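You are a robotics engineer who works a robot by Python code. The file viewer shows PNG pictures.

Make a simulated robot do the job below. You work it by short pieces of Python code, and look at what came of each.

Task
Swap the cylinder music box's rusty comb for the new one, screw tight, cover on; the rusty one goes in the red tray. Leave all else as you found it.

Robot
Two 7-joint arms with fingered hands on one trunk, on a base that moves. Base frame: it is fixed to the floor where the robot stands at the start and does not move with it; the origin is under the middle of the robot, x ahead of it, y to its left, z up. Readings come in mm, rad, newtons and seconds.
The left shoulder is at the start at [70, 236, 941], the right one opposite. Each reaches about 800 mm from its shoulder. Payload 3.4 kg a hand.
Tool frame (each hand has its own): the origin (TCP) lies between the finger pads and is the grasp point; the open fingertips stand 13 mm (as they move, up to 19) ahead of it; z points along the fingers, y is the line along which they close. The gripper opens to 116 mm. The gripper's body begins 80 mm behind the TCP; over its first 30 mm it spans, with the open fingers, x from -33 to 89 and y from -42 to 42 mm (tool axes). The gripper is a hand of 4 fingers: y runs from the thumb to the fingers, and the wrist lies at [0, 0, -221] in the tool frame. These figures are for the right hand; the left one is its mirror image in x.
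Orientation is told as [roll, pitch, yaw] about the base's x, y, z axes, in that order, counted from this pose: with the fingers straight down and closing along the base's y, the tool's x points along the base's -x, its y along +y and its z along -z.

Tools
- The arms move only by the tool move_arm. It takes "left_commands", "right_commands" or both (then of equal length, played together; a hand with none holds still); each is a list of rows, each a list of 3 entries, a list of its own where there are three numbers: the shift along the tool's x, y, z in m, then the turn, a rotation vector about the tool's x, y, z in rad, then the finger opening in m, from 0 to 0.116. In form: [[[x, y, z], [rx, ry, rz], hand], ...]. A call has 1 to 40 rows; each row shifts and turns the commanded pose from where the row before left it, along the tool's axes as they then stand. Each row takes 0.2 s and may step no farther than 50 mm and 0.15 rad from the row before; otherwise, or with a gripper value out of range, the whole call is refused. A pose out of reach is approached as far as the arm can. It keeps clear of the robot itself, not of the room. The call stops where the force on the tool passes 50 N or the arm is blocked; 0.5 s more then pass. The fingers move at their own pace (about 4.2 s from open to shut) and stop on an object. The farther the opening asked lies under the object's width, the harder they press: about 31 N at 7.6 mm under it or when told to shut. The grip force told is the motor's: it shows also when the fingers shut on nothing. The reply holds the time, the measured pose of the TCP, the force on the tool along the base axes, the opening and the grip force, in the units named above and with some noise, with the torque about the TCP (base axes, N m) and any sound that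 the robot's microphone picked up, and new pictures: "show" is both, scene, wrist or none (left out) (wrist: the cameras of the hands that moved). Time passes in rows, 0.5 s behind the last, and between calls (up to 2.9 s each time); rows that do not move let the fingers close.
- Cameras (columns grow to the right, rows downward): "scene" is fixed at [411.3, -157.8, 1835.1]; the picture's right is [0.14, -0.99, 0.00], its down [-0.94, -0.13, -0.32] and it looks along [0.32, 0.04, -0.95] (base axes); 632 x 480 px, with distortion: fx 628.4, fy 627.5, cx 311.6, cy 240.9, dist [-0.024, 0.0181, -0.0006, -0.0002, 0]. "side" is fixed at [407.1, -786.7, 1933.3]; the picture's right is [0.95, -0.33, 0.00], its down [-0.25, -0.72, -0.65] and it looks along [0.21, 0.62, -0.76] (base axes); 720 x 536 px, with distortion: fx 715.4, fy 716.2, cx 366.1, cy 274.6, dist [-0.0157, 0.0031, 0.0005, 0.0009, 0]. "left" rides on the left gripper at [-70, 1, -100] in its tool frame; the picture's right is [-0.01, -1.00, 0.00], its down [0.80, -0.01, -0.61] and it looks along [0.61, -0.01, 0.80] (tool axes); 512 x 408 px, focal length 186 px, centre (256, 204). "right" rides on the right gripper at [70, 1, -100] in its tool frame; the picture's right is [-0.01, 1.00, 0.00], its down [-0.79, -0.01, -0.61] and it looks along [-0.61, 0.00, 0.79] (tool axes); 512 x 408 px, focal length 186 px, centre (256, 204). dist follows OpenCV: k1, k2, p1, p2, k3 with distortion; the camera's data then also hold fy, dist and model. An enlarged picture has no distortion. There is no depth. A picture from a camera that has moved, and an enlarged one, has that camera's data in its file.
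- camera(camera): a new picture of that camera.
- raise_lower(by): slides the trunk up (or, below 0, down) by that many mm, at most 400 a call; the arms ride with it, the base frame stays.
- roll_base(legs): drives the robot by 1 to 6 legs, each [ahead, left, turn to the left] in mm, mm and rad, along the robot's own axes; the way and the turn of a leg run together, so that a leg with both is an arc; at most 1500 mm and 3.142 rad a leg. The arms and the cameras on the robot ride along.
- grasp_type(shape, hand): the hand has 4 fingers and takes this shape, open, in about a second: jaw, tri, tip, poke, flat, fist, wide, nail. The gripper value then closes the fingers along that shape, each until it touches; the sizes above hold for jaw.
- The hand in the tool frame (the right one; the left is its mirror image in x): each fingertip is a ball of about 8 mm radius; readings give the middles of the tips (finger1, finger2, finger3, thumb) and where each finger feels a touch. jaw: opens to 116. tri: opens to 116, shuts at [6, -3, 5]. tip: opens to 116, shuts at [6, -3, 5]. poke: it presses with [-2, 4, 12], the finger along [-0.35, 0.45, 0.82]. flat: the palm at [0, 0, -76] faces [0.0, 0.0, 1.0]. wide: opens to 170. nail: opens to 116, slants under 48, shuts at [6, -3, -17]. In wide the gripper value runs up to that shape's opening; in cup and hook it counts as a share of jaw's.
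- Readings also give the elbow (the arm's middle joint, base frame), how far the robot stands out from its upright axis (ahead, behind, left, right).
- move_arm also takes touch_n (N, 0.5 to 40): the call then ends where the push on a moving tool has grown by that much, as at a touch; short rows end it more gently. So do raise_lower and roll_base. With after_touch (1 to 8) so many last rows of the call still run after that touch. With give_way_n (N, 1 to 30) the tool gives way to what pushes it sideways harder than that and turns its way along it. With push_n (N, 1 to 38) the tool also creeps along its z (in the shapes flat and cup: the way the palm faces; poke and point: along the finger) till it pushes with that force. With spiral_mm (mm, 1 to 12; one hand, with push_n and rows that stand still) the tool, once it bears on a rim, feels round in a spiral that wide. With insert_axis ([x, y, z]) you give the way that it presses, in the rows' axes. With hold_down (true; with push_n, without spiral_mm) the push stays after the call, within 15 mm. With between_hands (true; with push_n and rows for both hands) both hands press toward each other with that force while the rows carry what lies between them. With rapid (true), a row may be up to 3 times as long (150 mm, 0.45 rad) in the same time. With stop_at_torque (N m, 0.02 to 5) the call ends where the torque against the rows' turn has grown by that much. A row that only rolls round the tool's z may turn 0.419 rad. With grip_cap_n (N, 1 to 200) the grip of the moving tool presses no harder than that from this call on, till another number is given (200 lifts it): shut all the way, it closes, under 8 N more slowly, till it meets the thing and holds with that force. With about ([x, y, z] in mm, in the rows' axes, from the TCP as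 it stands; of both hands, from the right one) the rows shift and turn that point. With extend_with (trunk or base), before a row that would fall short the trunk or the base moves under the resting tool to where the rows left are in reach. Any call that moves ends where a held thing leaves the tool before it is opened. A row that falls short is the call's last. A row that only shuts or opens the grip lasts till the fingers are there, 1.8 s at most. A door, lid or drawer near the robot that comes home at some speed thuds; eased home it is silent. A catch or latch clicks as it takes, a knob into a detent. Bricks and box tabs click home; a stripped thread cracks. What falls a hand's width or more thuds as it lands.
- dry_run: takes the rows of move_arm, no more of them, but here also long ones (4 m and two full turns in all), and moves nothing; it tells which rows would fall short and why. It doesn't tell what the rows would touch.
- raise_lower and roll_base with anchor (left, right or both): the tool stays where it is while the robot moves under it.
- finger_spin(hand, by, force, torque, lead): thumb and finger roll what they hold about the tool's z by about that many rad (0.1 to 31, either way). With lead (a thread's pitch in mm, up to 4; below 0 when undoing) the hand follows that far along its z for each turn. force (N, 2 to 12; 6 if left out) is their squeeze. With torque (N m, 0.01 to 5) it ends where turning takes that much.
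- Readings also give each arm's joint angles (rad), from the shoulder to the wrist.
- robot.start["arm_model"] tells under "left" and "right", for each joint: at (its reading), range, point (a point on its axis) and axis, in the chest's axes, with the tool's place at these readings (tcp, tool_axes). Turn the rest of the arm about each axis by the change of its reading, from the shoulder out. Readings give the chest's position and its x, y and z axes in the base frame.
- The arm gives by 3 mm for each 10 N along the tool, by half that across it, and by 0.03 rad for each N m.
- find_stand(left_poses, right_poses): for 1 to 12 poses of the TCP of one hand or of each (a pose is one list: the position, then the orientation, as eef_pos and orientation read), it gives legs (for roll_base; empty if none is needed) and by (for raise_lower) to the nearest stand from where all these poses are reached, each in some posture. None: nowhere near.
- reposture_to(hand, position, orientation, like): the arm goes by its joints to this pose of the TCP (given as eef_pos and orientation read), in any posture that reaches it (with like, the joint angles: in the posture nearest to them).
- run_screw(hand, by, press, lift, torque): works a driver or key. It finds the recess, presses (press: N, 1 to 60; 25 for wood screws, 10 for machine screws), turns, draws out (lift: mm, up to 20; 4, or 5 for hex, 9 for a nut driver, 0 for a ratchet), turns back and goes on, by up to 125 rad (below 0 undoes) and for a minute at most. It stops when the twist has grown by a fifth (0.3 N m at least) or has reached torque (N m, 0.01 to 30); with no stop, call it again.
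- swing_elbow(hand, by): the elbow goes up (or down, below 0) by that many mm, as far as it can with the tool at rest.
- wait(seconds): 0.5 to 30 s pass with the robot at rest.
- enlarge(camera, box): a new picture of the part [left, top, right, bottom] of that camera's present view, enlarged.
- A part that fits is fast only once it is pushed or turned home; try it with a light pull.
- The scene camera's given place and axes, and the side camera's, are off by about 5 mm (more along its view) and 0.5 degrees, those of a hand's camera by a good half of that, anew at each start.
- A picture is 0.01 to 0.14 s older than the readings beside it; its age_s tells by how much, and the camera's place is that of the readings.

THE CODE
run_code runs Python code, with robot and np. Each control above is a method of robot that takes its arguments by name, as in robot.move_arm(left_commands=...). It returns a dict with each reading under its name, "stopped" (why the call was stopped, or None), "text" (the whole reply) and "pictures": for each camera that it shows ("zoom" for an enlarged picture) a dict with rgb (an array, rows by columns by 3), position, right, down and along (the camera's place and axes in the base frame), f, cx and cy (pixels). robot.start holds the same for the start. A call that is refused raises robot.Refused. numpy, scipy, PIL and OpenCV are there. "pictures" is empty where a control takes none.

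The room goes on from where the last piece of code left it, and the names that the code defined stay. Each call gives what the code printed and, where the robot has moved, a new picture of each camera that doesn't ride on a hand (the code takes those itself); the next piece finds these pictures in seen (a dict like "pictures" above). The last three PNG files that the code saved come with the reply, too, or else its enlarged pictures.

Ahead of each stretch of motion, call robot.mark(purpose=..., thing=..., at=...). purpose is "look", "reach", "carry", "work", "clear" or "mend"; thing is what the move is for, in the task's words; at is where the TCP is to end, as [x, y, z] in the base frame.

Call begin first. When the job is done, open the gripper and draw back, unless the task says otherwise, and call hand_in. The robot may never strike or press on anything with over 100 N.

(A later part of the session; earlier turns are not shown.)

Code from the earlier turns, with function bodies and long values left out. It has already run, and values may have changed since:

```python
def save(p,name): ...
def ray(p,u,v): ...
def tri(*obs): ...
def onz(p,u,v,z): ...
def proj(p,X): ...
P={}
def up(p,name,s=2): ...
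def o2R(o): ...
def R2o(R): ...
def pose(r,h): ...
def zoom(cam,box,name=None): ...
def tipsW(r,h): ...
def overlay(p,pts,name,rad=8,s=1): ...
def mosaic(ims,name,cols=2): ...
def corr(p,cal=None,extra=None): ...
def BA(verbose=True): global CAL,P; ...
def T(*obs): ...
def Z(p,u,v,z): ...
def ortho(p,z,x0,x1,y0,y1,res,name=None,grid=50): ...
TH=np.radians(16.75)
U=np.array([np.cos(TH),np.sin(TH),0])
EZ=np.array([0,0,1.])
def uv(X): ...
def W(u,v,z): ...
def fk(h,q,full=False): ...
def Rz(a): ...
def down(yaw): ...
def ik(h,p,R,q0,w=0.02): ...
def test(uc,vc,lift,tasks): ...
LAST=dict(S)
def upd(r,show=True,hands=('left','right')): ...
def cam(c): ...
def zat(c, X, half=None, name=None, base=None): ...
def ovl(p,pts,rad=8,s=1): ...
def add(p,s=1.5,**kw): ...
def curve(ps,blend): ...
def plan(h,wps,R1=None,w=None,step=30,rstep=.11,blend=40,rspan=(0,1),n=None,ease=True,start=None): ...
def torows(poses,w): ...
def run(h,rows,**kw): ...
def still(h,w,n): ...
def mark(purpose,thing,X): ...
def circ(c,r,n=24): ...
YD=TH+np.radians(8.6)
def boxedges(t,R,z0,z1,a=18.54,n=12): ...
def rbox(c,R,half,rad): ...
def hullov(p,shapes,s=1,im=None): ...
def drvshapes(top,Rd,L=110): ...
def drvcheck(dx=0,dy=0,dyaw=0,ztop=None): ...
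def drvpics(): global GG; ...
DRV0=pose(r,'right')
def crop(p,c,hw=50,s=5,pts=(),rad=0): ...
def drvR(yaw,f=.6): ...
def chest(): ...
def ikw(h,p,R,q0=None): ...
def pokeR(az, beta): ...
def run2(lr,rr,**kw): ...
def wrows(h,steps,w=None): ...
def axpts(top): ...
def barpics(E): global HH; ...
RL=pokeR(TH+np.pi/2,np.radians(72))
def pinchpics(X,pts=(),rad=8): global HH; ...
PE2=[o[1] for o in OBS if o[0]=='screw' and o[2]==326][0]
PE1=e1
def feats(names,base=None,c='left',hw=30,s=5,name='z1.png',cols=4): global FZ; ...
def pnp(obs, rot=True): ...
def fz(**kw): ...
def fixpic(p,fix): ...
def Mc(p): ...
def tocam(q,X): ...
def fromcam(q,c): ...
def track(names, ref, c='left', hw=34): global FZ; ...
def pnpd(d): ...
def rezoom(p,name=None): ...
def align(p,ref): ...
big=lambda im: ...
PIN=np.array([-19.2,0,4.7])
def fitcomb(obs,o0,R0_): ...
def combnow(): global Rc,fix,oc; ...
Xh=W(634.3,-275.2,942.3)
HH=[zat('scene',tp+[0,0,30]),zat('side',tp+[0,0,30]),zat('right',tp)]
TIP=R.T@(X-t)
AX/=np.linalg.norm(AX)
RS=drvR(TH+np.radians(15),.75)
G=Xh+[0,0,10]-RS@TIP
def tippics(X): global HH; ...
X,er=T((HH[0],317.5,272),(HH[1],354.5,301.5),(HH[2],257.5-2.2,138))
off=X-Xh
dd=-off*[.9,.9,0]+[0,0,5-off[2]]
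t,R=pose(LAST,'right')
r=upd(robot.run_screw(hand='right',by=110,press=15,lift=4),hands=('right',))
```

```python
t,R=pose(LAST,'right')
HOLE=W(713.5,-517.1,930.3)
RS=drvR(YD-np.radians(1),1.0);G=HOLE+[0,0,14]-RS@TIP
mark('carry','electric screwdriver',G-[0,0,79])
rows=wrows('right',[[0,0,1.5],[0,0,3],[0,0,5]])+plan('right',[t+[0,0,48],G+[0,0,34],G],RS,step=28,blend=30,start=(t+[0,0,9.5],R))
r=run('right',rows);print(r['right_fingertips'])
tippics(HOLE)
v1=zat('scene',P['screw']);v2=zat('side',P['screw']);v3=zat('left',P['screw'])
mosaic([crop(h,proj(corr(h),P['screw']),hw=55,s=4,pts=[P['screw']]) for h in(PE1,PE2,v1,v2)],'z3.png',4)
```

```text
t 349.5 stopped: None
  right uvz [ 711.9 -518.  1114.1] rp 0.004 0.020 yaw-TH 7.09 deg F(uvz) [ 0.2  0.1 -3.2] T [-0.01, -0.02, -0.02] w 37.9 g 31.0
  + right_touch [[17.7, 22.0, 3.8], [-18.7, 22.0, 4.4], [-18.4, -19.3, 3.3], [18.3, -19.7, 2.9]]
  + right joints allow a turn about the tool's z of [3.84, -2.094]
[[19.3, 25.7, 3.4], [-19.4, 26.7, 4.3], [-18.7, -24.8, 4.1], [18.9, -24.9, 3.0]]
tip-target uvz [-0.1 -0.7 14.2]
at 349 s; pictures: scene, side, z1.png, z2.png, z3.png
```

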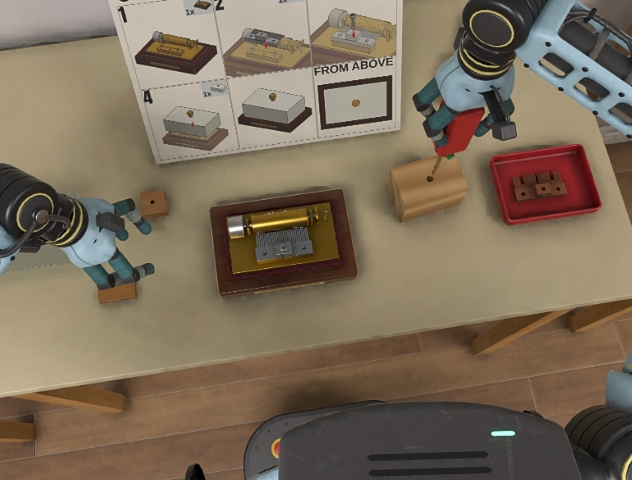

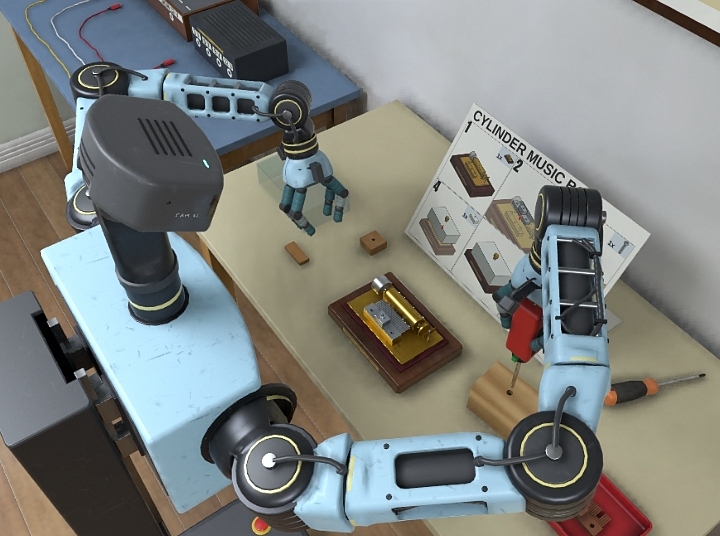

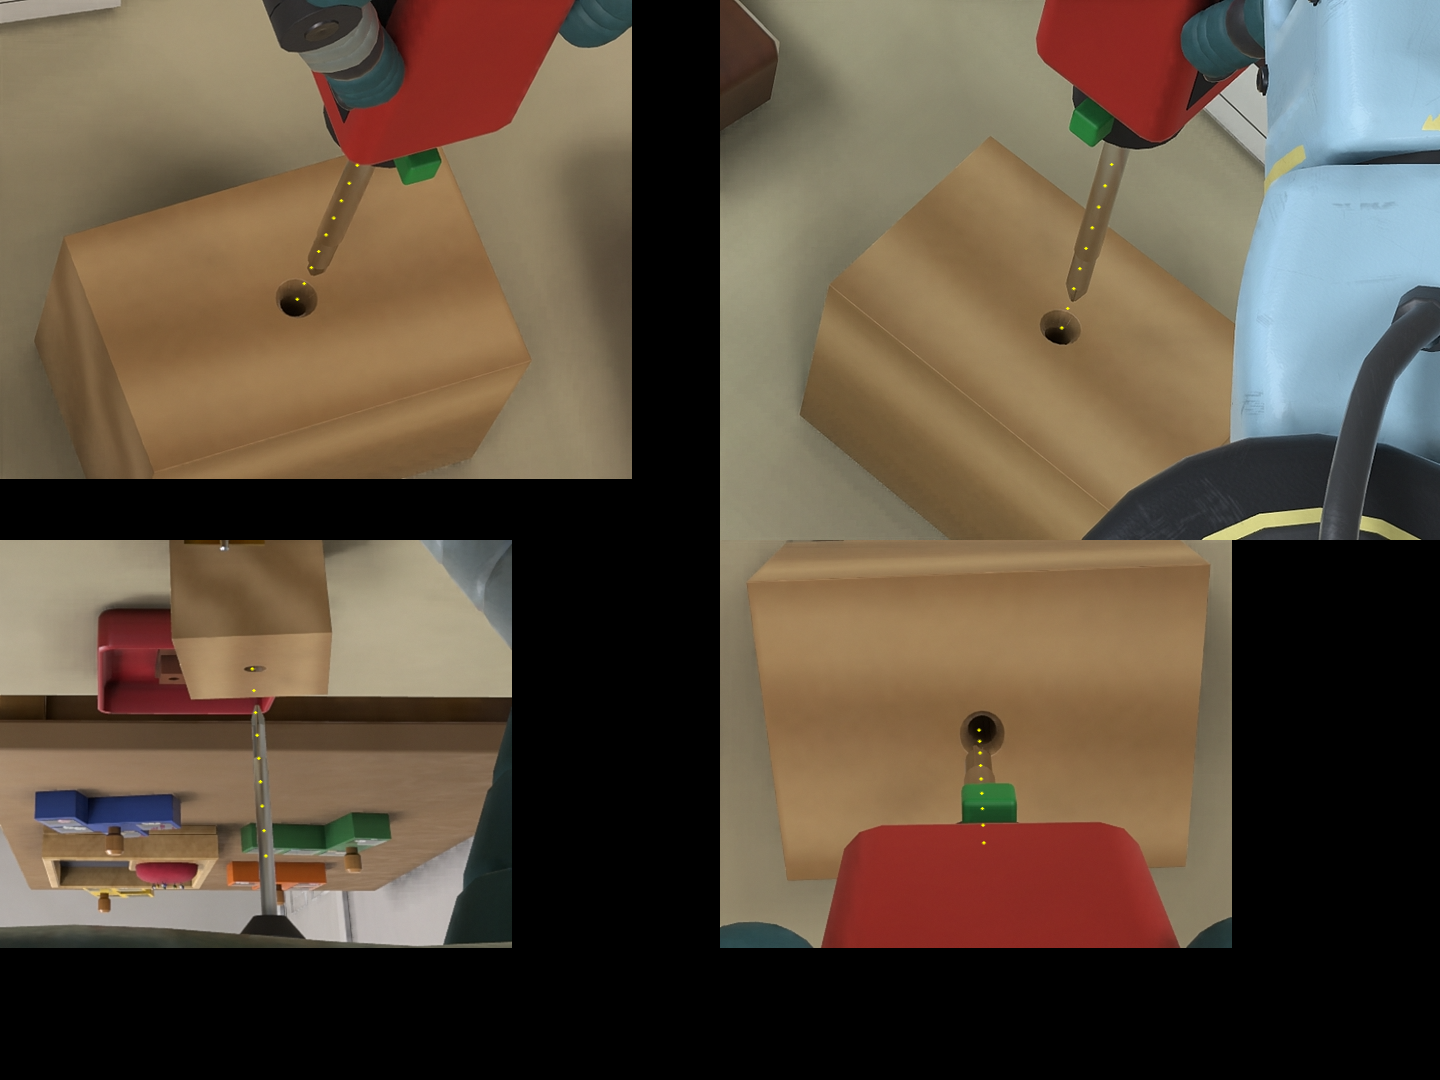

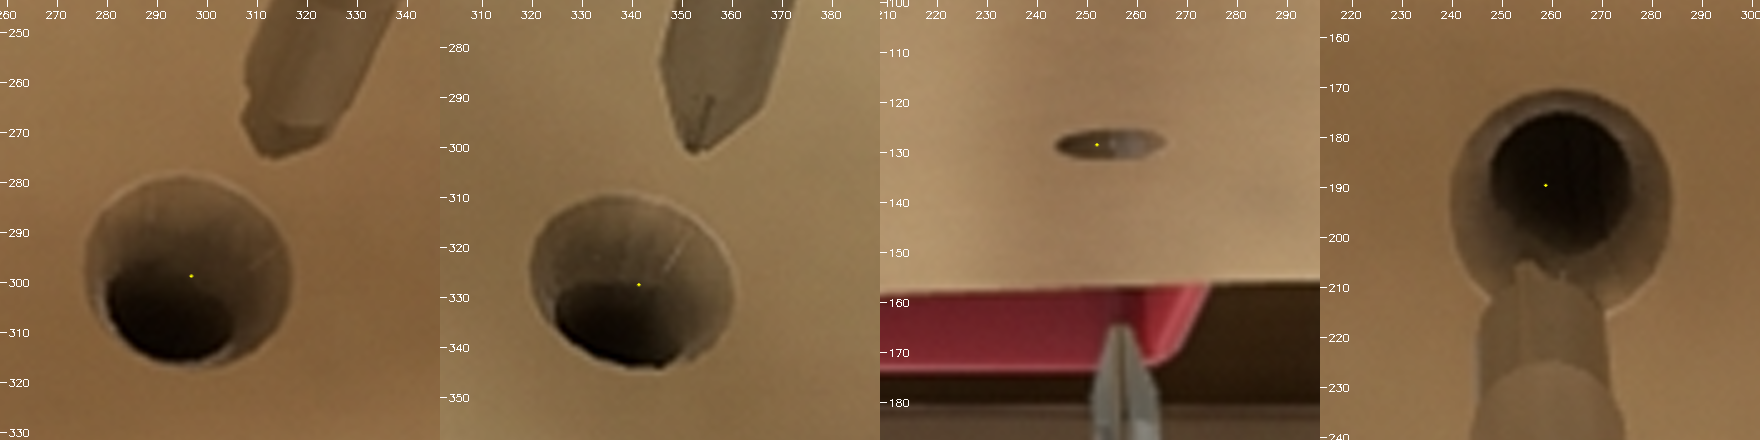

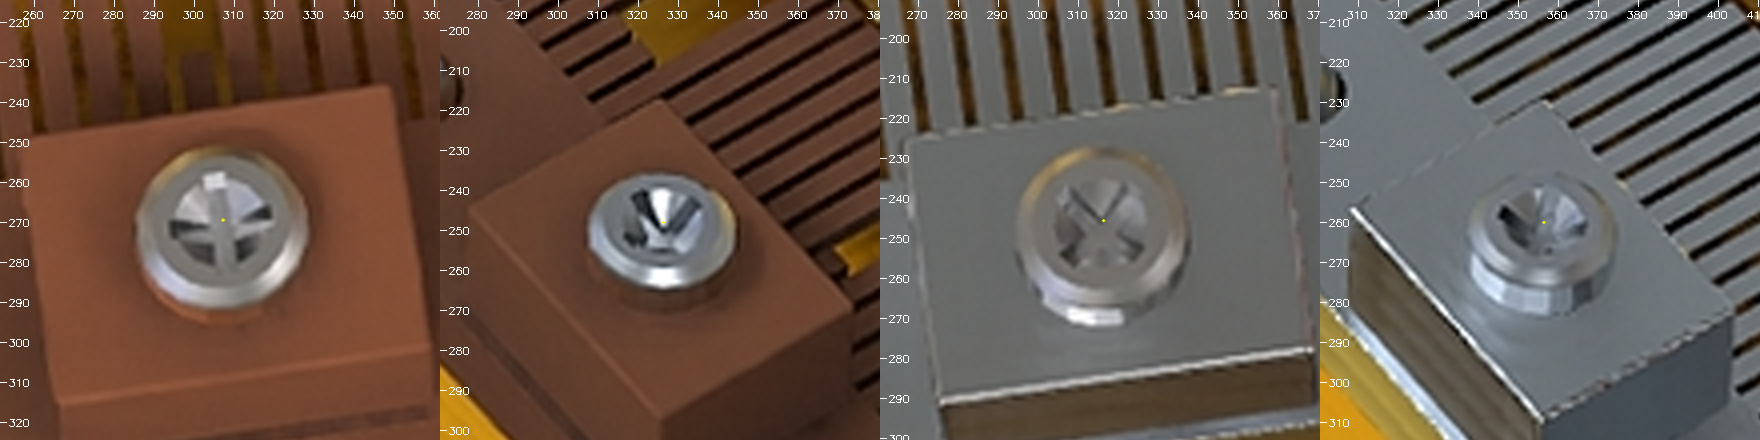

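```python
X,er=T((HH[0],313.5,273),(HH[1],353,300),(HH[2],256.7-2.7,164.5));off=X-HOLE;print(uv(off),er)
tot=X[2]-864.8;print(tot)
lat=-off*[.8,.8,0]
fr=np.array([3,4,5,5,5,5,5,5,5,5,5,5,5,5,4,3.]);fr=fr/fr.sum()*(tot-3)
steps=[np.array([0,0,-d])+(lat/2 if i<2 else 0) for i,d in enumerate(fr)]+[[0,0,-1]]*5
r=run('right',wrows('right',steps),touch_n=3)
t,R=pose(LAST,'right');print(uv(t),uv(DRV0[0]))
drvpics();drvcheck()
```

```text
[-0.2 -1.3 16.2] [0.11, 0.28, 0.2]
81.6813929903268
t 354.4 stopped: stopped in row 21 (right hand): the force on the tool changed by as much as was asked; the commanded pose now lies on the row's line, as far along as the tool got
  right uvz [ 711.8 -517.  1032.6] rp 0.009 0.020 yaw-TH 7.26 deg F(uvz) [ 0.4  0.3 -2.2] T [0.07, -0.09, 0.0] w 38.0 g 30.6
  + right_touch [[17.9, 22.3, 3.9], [-17.8, 22.7, 3.6], [-18.3, -20.0, 3.7], [17.5, -19.5, 3.4]]
  + right joints allow a turn about the tool's z of [3.84, -2.094]
  + stopped in row 21 (right hand) the force on the tool changed by as much as was asked; the commanded pose now lies on the row's line, as far along as the tool got
[ 711.8 -517.  1032.6] [ 711.1 -516.8 1034.1]
at 354 s; pictures: scene, side, z3.png
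```

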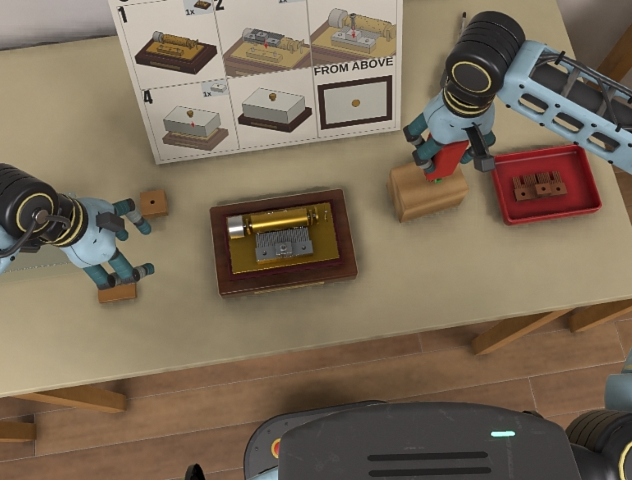

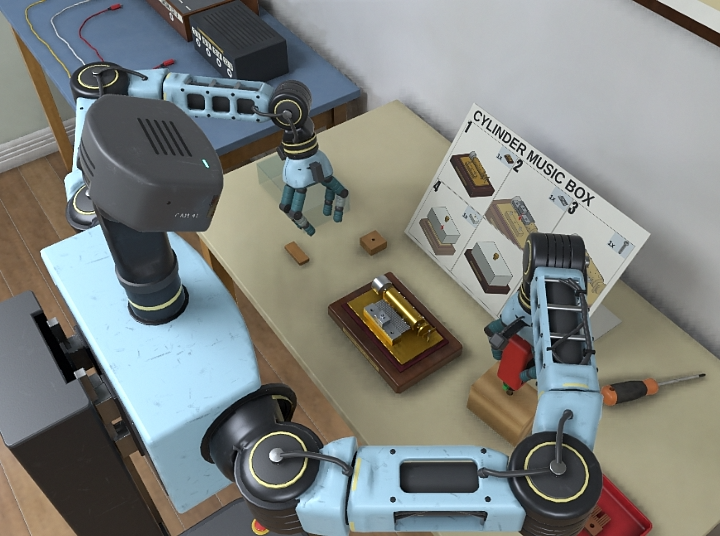

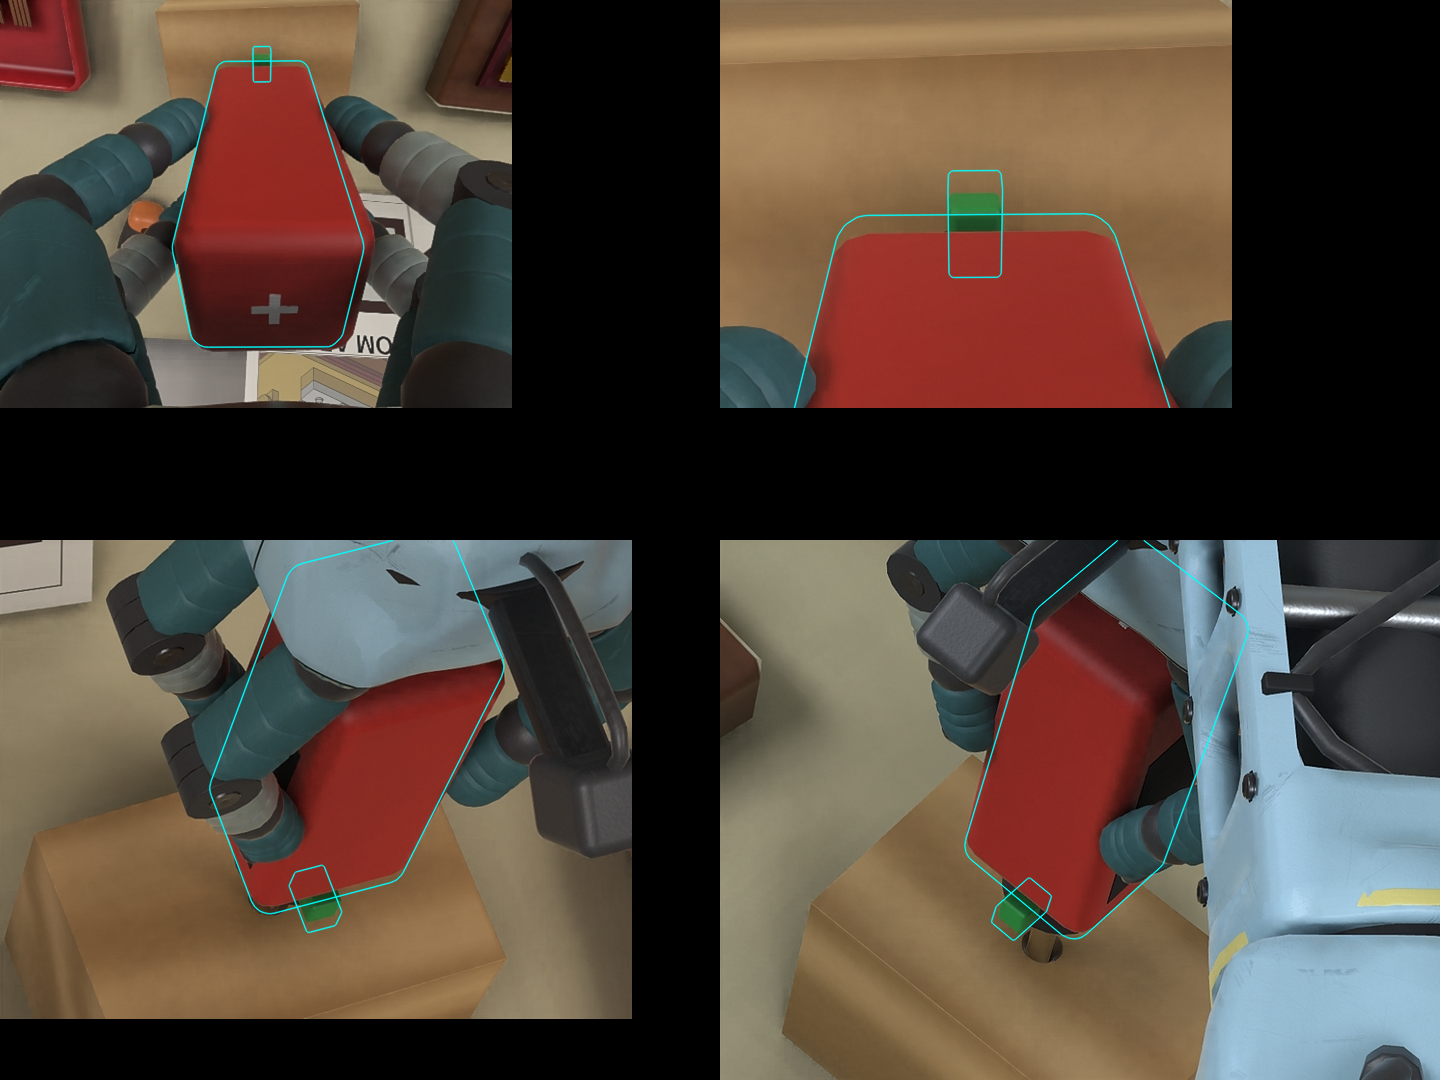

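```python
mark('clear','electric screwdriver',W(570,-610,1165))
r=run('right',still('right',0.075,3))
drvpics();drvcheck()
kn=W(721.5,129.5,941);k1=zat('scene',kn);k2=zat('side',kn,80);mosaic([ovl(k1,circ(kn,12),0),ovl(k2,circ(kn,12),0)],'z1.png')
```

```text
t 355.9 stopped: None
  right uvz [ 711.8 -517.5 1032.5] rp 0.006 0.024 yaw-TH 7.20 deg F(uvz) [-0.1 -0.3 -0.1] T [0.01, 0.02, 0.01] w 75.2 g 0.0
  + left_mean force [0.12, 0.11, -0.02]
  + right_mean force [0.33, 0.08, -0.29]
  + right joints allow a turn about the tool's z of [3.84, -2.094]
at 356 s; pictures: scene, side, z3.png, z1.png
```

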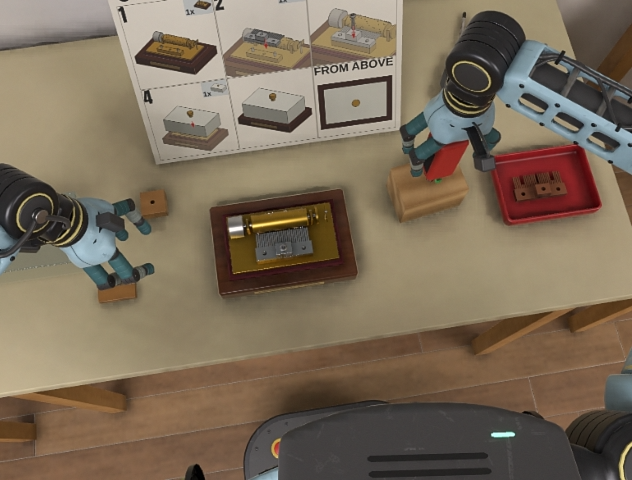

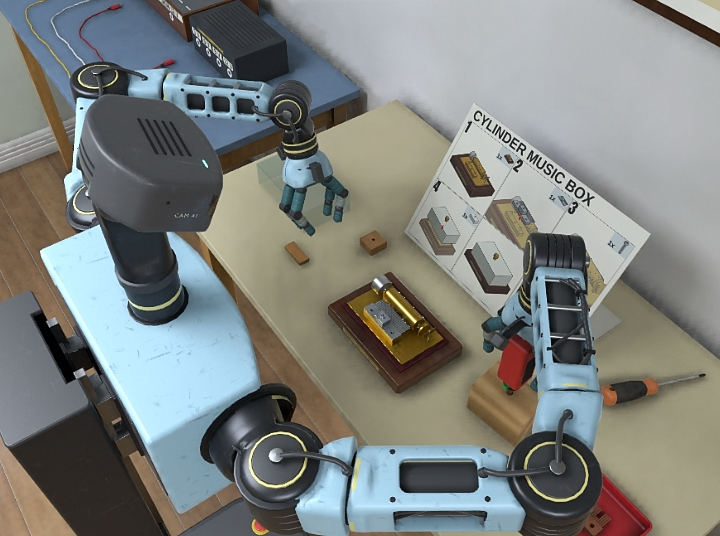

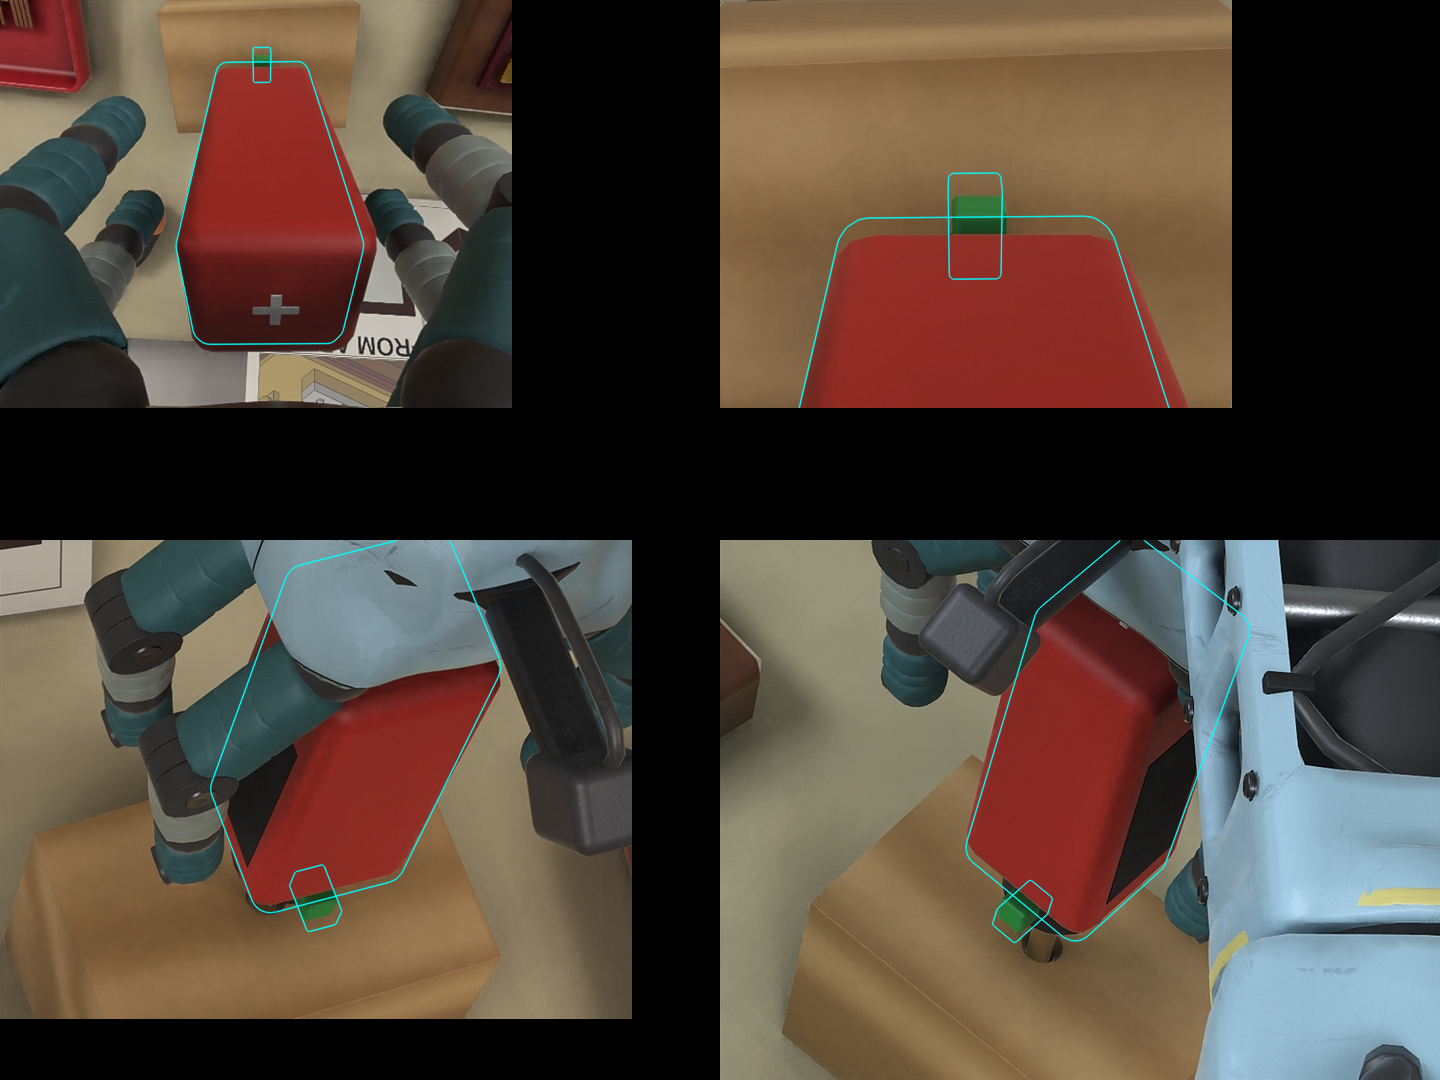

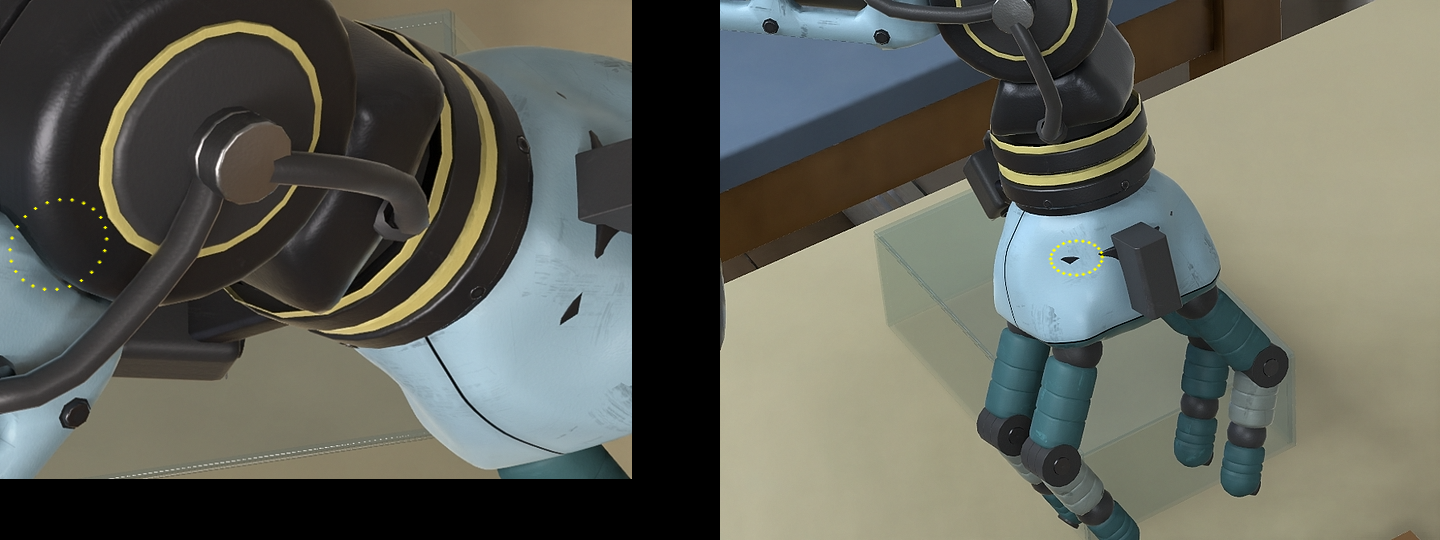

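```python
t,R=pose(LAST,'right')
G=W(721.5,129.5,958)-RL@PIN
print(ikw('left',G-[0,0,22],RL))
mark('reach','cover of the music box',G-[0,0,22])
rr=plan('right',[t+[0,0,125],W(560,-600,1160)],down(YD),w=0.116,step=30,blend=40)
lr=plan('left',[G+[0,0,36],G],RL,w=0.042,n=len(rr),blend=30)
print(robot.dry_run(left_commands=lr,right_commands=rr)['text'])
r=run2(lr,rr)
wl=cam('left');k1=zat('side',kn);k2=zat('left',kn,base=wl);k3=zat('scene',kn)
cs=circ(kn,12)+circ(kn-[0,0,11],12)
mosaic([ovl(k1,cs,0),ovl(k2,cs,0),ovl(k3,cs,0)],'z1.png');up(wl,'z2.png')
```

```text
([1.6, 1.14, -1.83, 1.15, -1.14, 1.37, -0.07], 0.0, 0.63, array([ 424. ,  151.8, 1216.9]))
every row is in reach
left fingertips at the last pose, as now bent (base frame): [[625.0, 323.0, 959.0], [635.0, 289.0, 972.0], [691.0, 305.0, 971.0], [680.0, 340.0, 959.0]]
right fingertips at the last pose, as now bent (base frame): [[672.0, -382.0, 1155.0], [707.0, -366.0, 1155.0], [746.0, -448.0, 1155.0], [712.0, -464.0, 1155.0]]
t 359.1 stopped: None
  left uvz [719.6 113.2 969.3] rp 0.002 0.316 yaw-TH 90.05 deg F(uvz) [0.3 0.4 0. ] T [0.02, -0.01, -0.03] w 41.2 g 0.1
  right uvz [ 560.3 -603.  1161.4] rp 0.006 -0.007 yaw-TH 8.46 deg F(uvz) [ 0.6 -0.2  0.8] T [0.0, -0.02, 0.04] w 115.4 g 0.0
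  + left joints allow a turn about the tool's z of [2.967, -3.142]
  + right joints allow a turn about the tool's z of [3.665, -2.269]
at 359 s; pictures: scene, side, z1.png, z2.png
```

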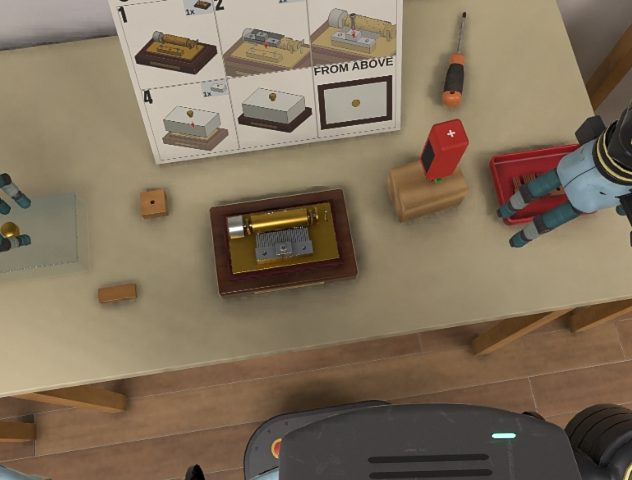

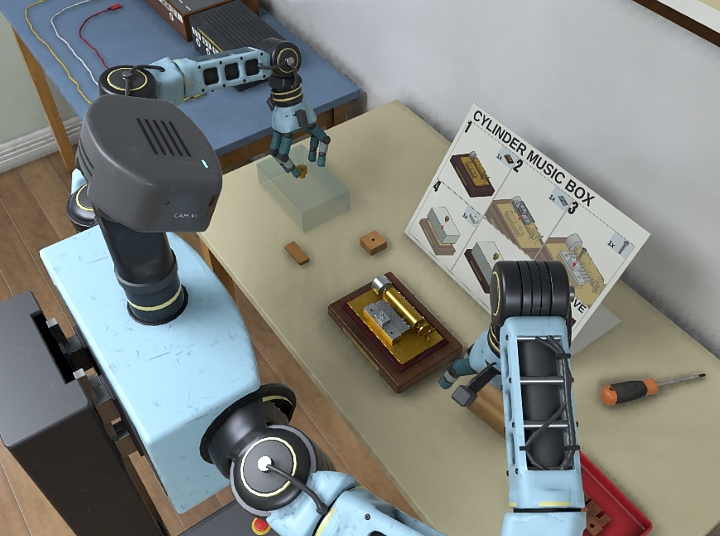

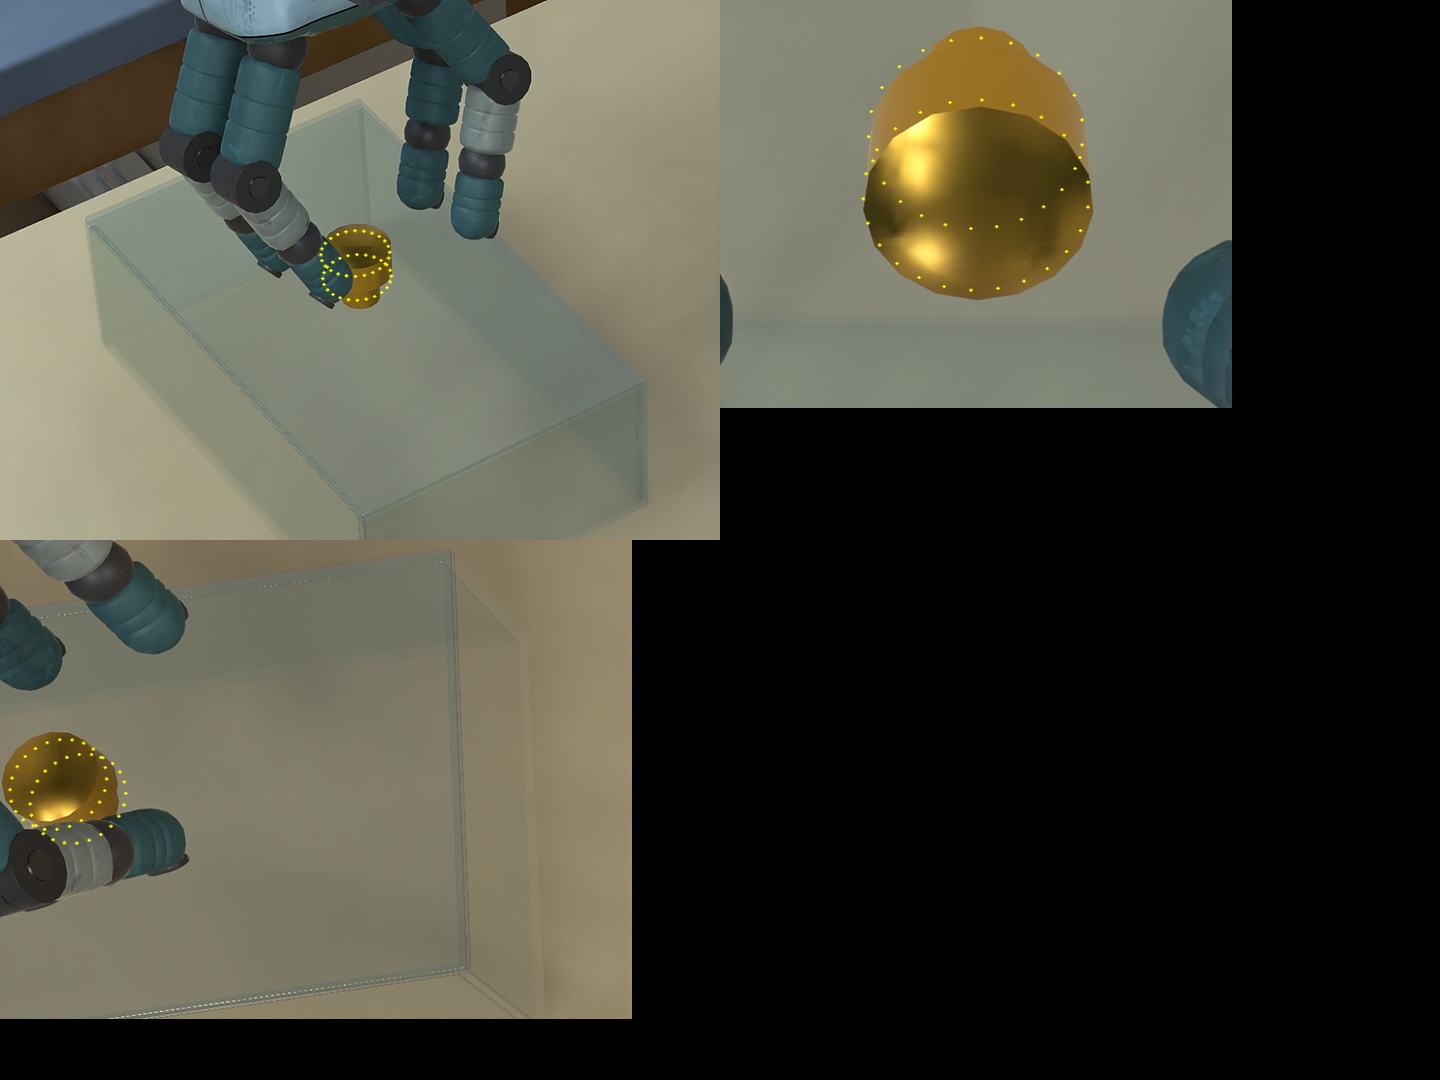

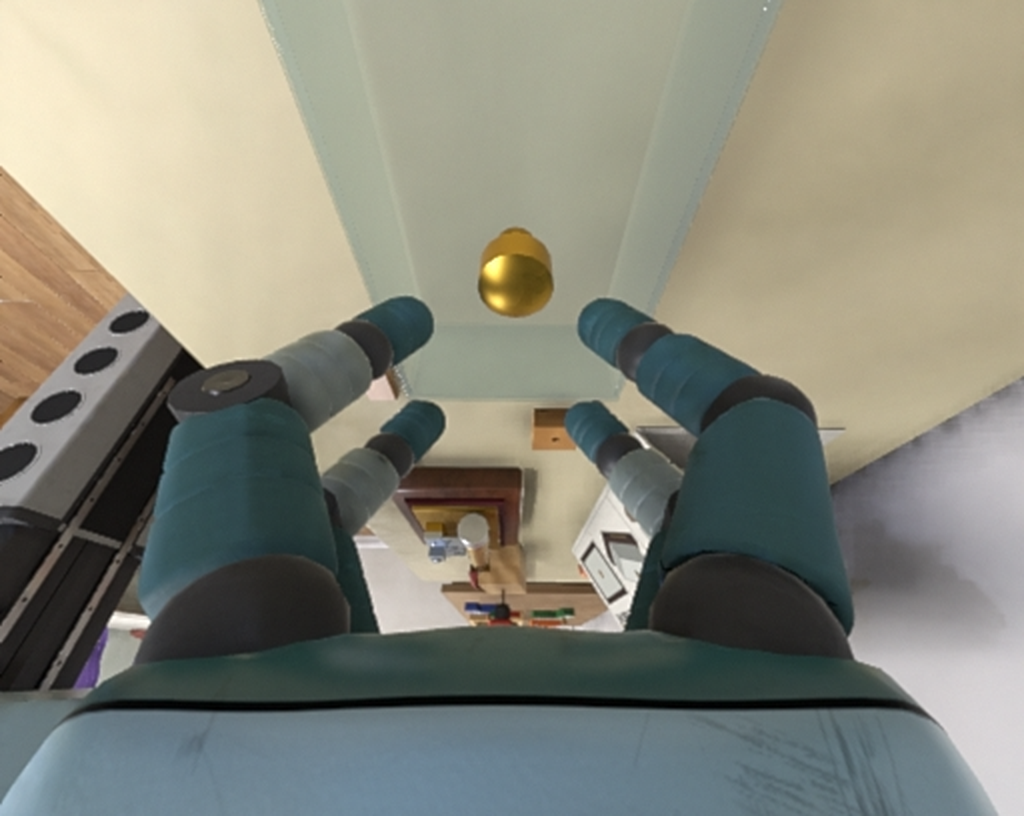

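```python
kn=W(722.5,130,942.5)
t,R=pose(LAST,'left');print(uv(t+R@PIN))
k1=zat('side',kn);k3=zat('scene',kn);k2=zat('left',kn,60)
tp=list(tipsW(LAST,'left'))
mosaic([ovl(k1,circ(kn,12)+tp,0),ovl(k3,circ(kn,12)+tp,0),ovl(k2,circ(kn,12)+tp,0),ovl(cam('left'),[],0)],'a.png')
```

```text
[719.5 130.  958.9]
at 359 s; pictures: a.png
```

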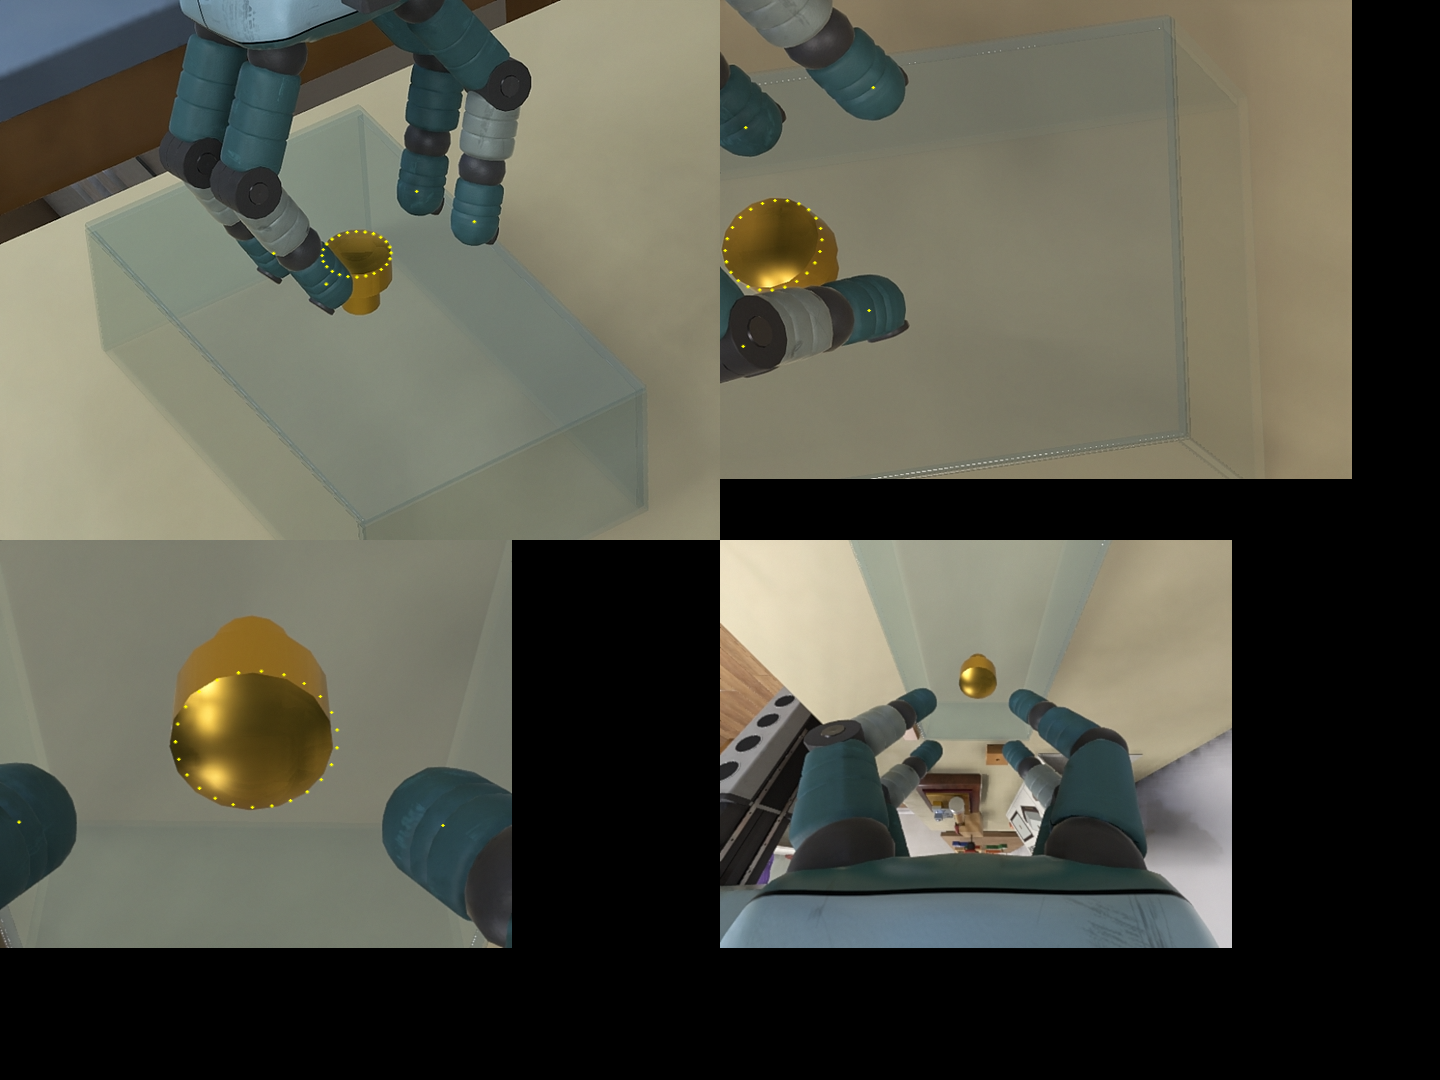

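```python
t,R=pose(LAST,'left')
d=2.7*U-21.7*EZ
mark('reach','cover',t+d)
r=run('left',wrows('left',[2.0*U-6*EZ,0.7*U-7*EZ,-5.5*EZ,-3.2*EZ]),touch_n=6)
t,R=pose(LAST,'left');print(uv(t+R@PIN))
k1=zat('side',kn);k3=zat('scene',kn);k2=zat('left',kn,60)
tp=list(tipsW(LAST,'left'))
mosaic([ovl(k1,circ(kn,12)+tp,0),ovl(k3,circ(kn,12)+tp,0),ovl(k2,circ(kn,12)+tp,0)],'a.png')
```

```text
t 360.5 stopped: None
  left uvz [721.5 113.5 948.4] rp 0.002 0.316 yaw-TH 90.05 deg F(uvz) [0.3 0.5 0.3] T [0.05, 0.02, -0.03] w 41.2 g 0.0
  + left joints allow a turn about the tool's z of [2.967, -3.142]
[721.5 130.3 938. ]
at 361 s; pictures: scene, side, a.png
```

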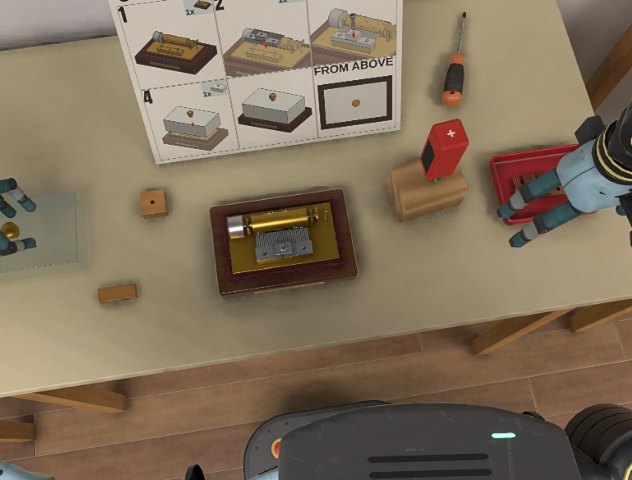

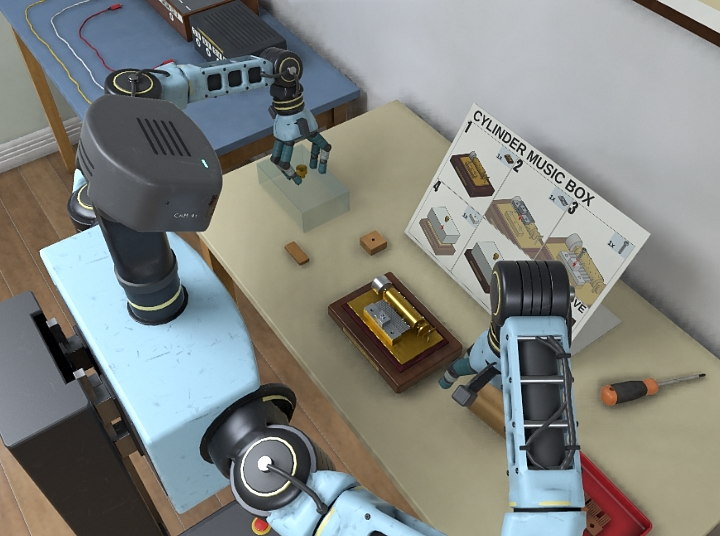

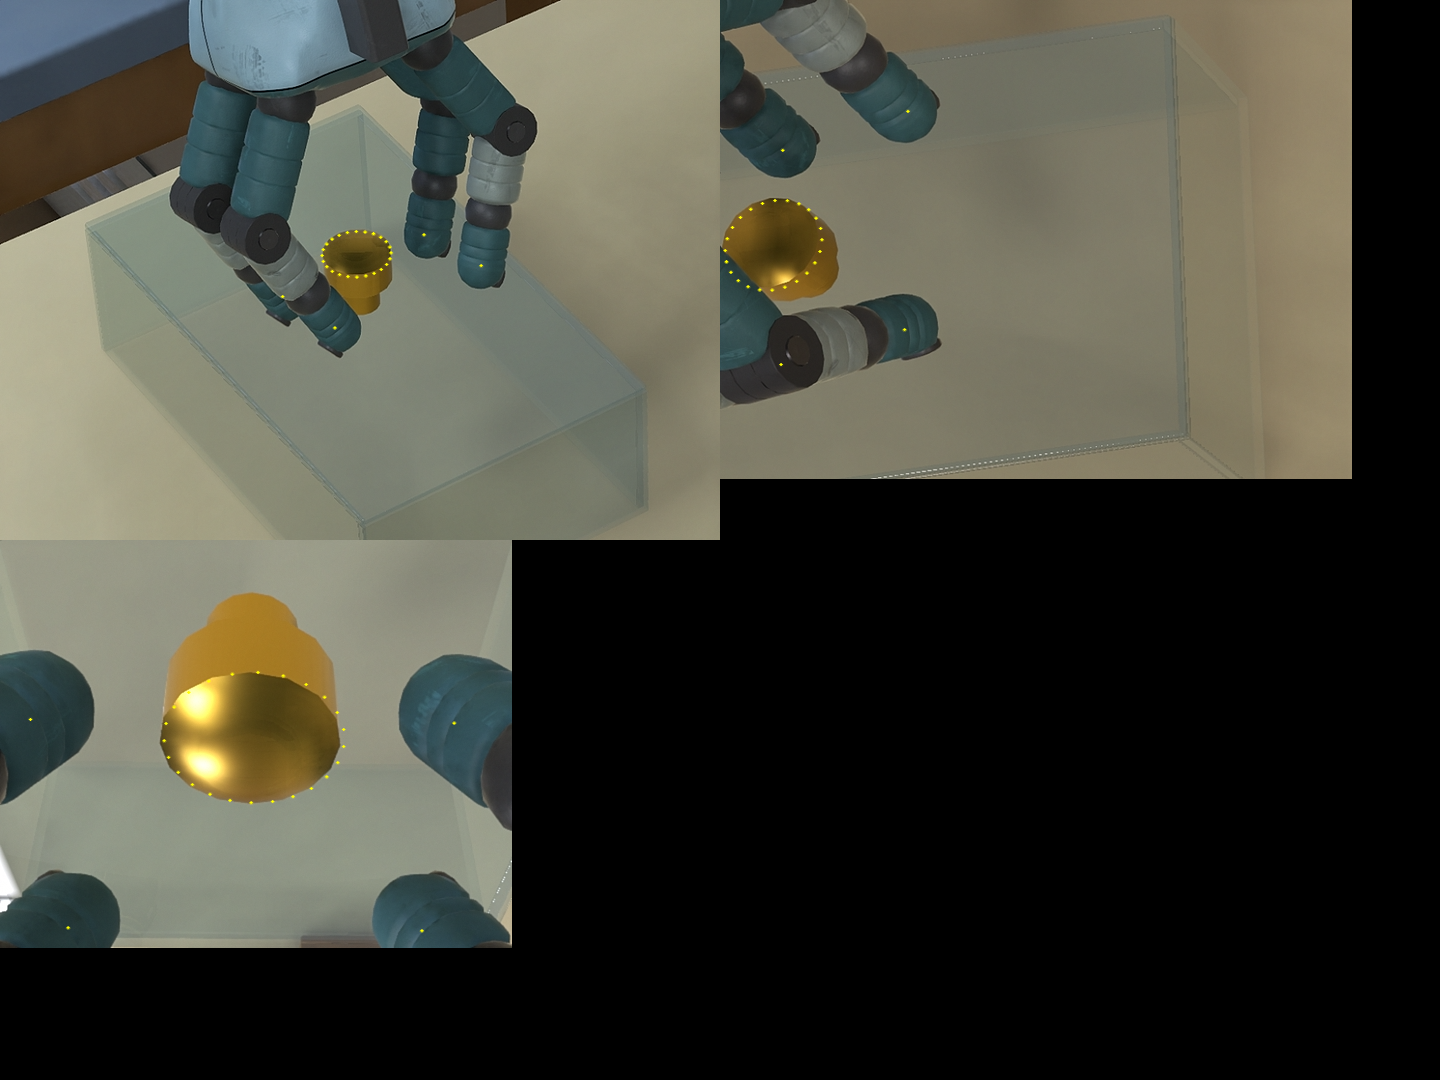

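```python
rows=wrows('left',[0.5*U-0.7*EZ],w=0.014)+still('left',0.014,3)
r=run('left',rows,grip_cap_n=22)
t,R=pose(LAST,'left');print(uv(t+R@PIN));print(r['left_fingertips'])
k4=zat('side',kn);k6=zat('scene',kn);k5=zat('left',kn,60);kl=cam('left')
tp=list(tipsW(LAST,'left'))
mosaic([ovl(k4,circ(kn,12)+tp,0),ovl(k6,circ(kn,12)+tp,0),ovl(k5,circ(kn,12)+tp,0),ovl(kl,[],0)],'a.png')
```

```text
t 363.2 stopped: None
  left uvz [721.4 113.6 948.1] rp 0.002 0.316 yaw-TH 90.05 deg F(uvz) [-0.2 -0.4  0.9] T [-0.03, -0.01, -0.03] w 16.8 g 11.0
  + left_mean force [0.09, 0.23, 0.17]
  + left_touch [[-19.4, 12.8, 3.9], None, None, [-19.2, -11.2, 3.7]]
  + right_mean force [0.05, 0.11, 0.16]
  + left joints allow a turn about the tool's z of [2.967, -3.142]
[721.4 130.4 937.7]
[[-19.2, 17.9, 3.8], [18.5, 7.6, 0.7], [18.9, -3.9, -0.9], [-19.2, -16.0, 3.5]]
at 363 s; pictures: scene, side, a.png
```

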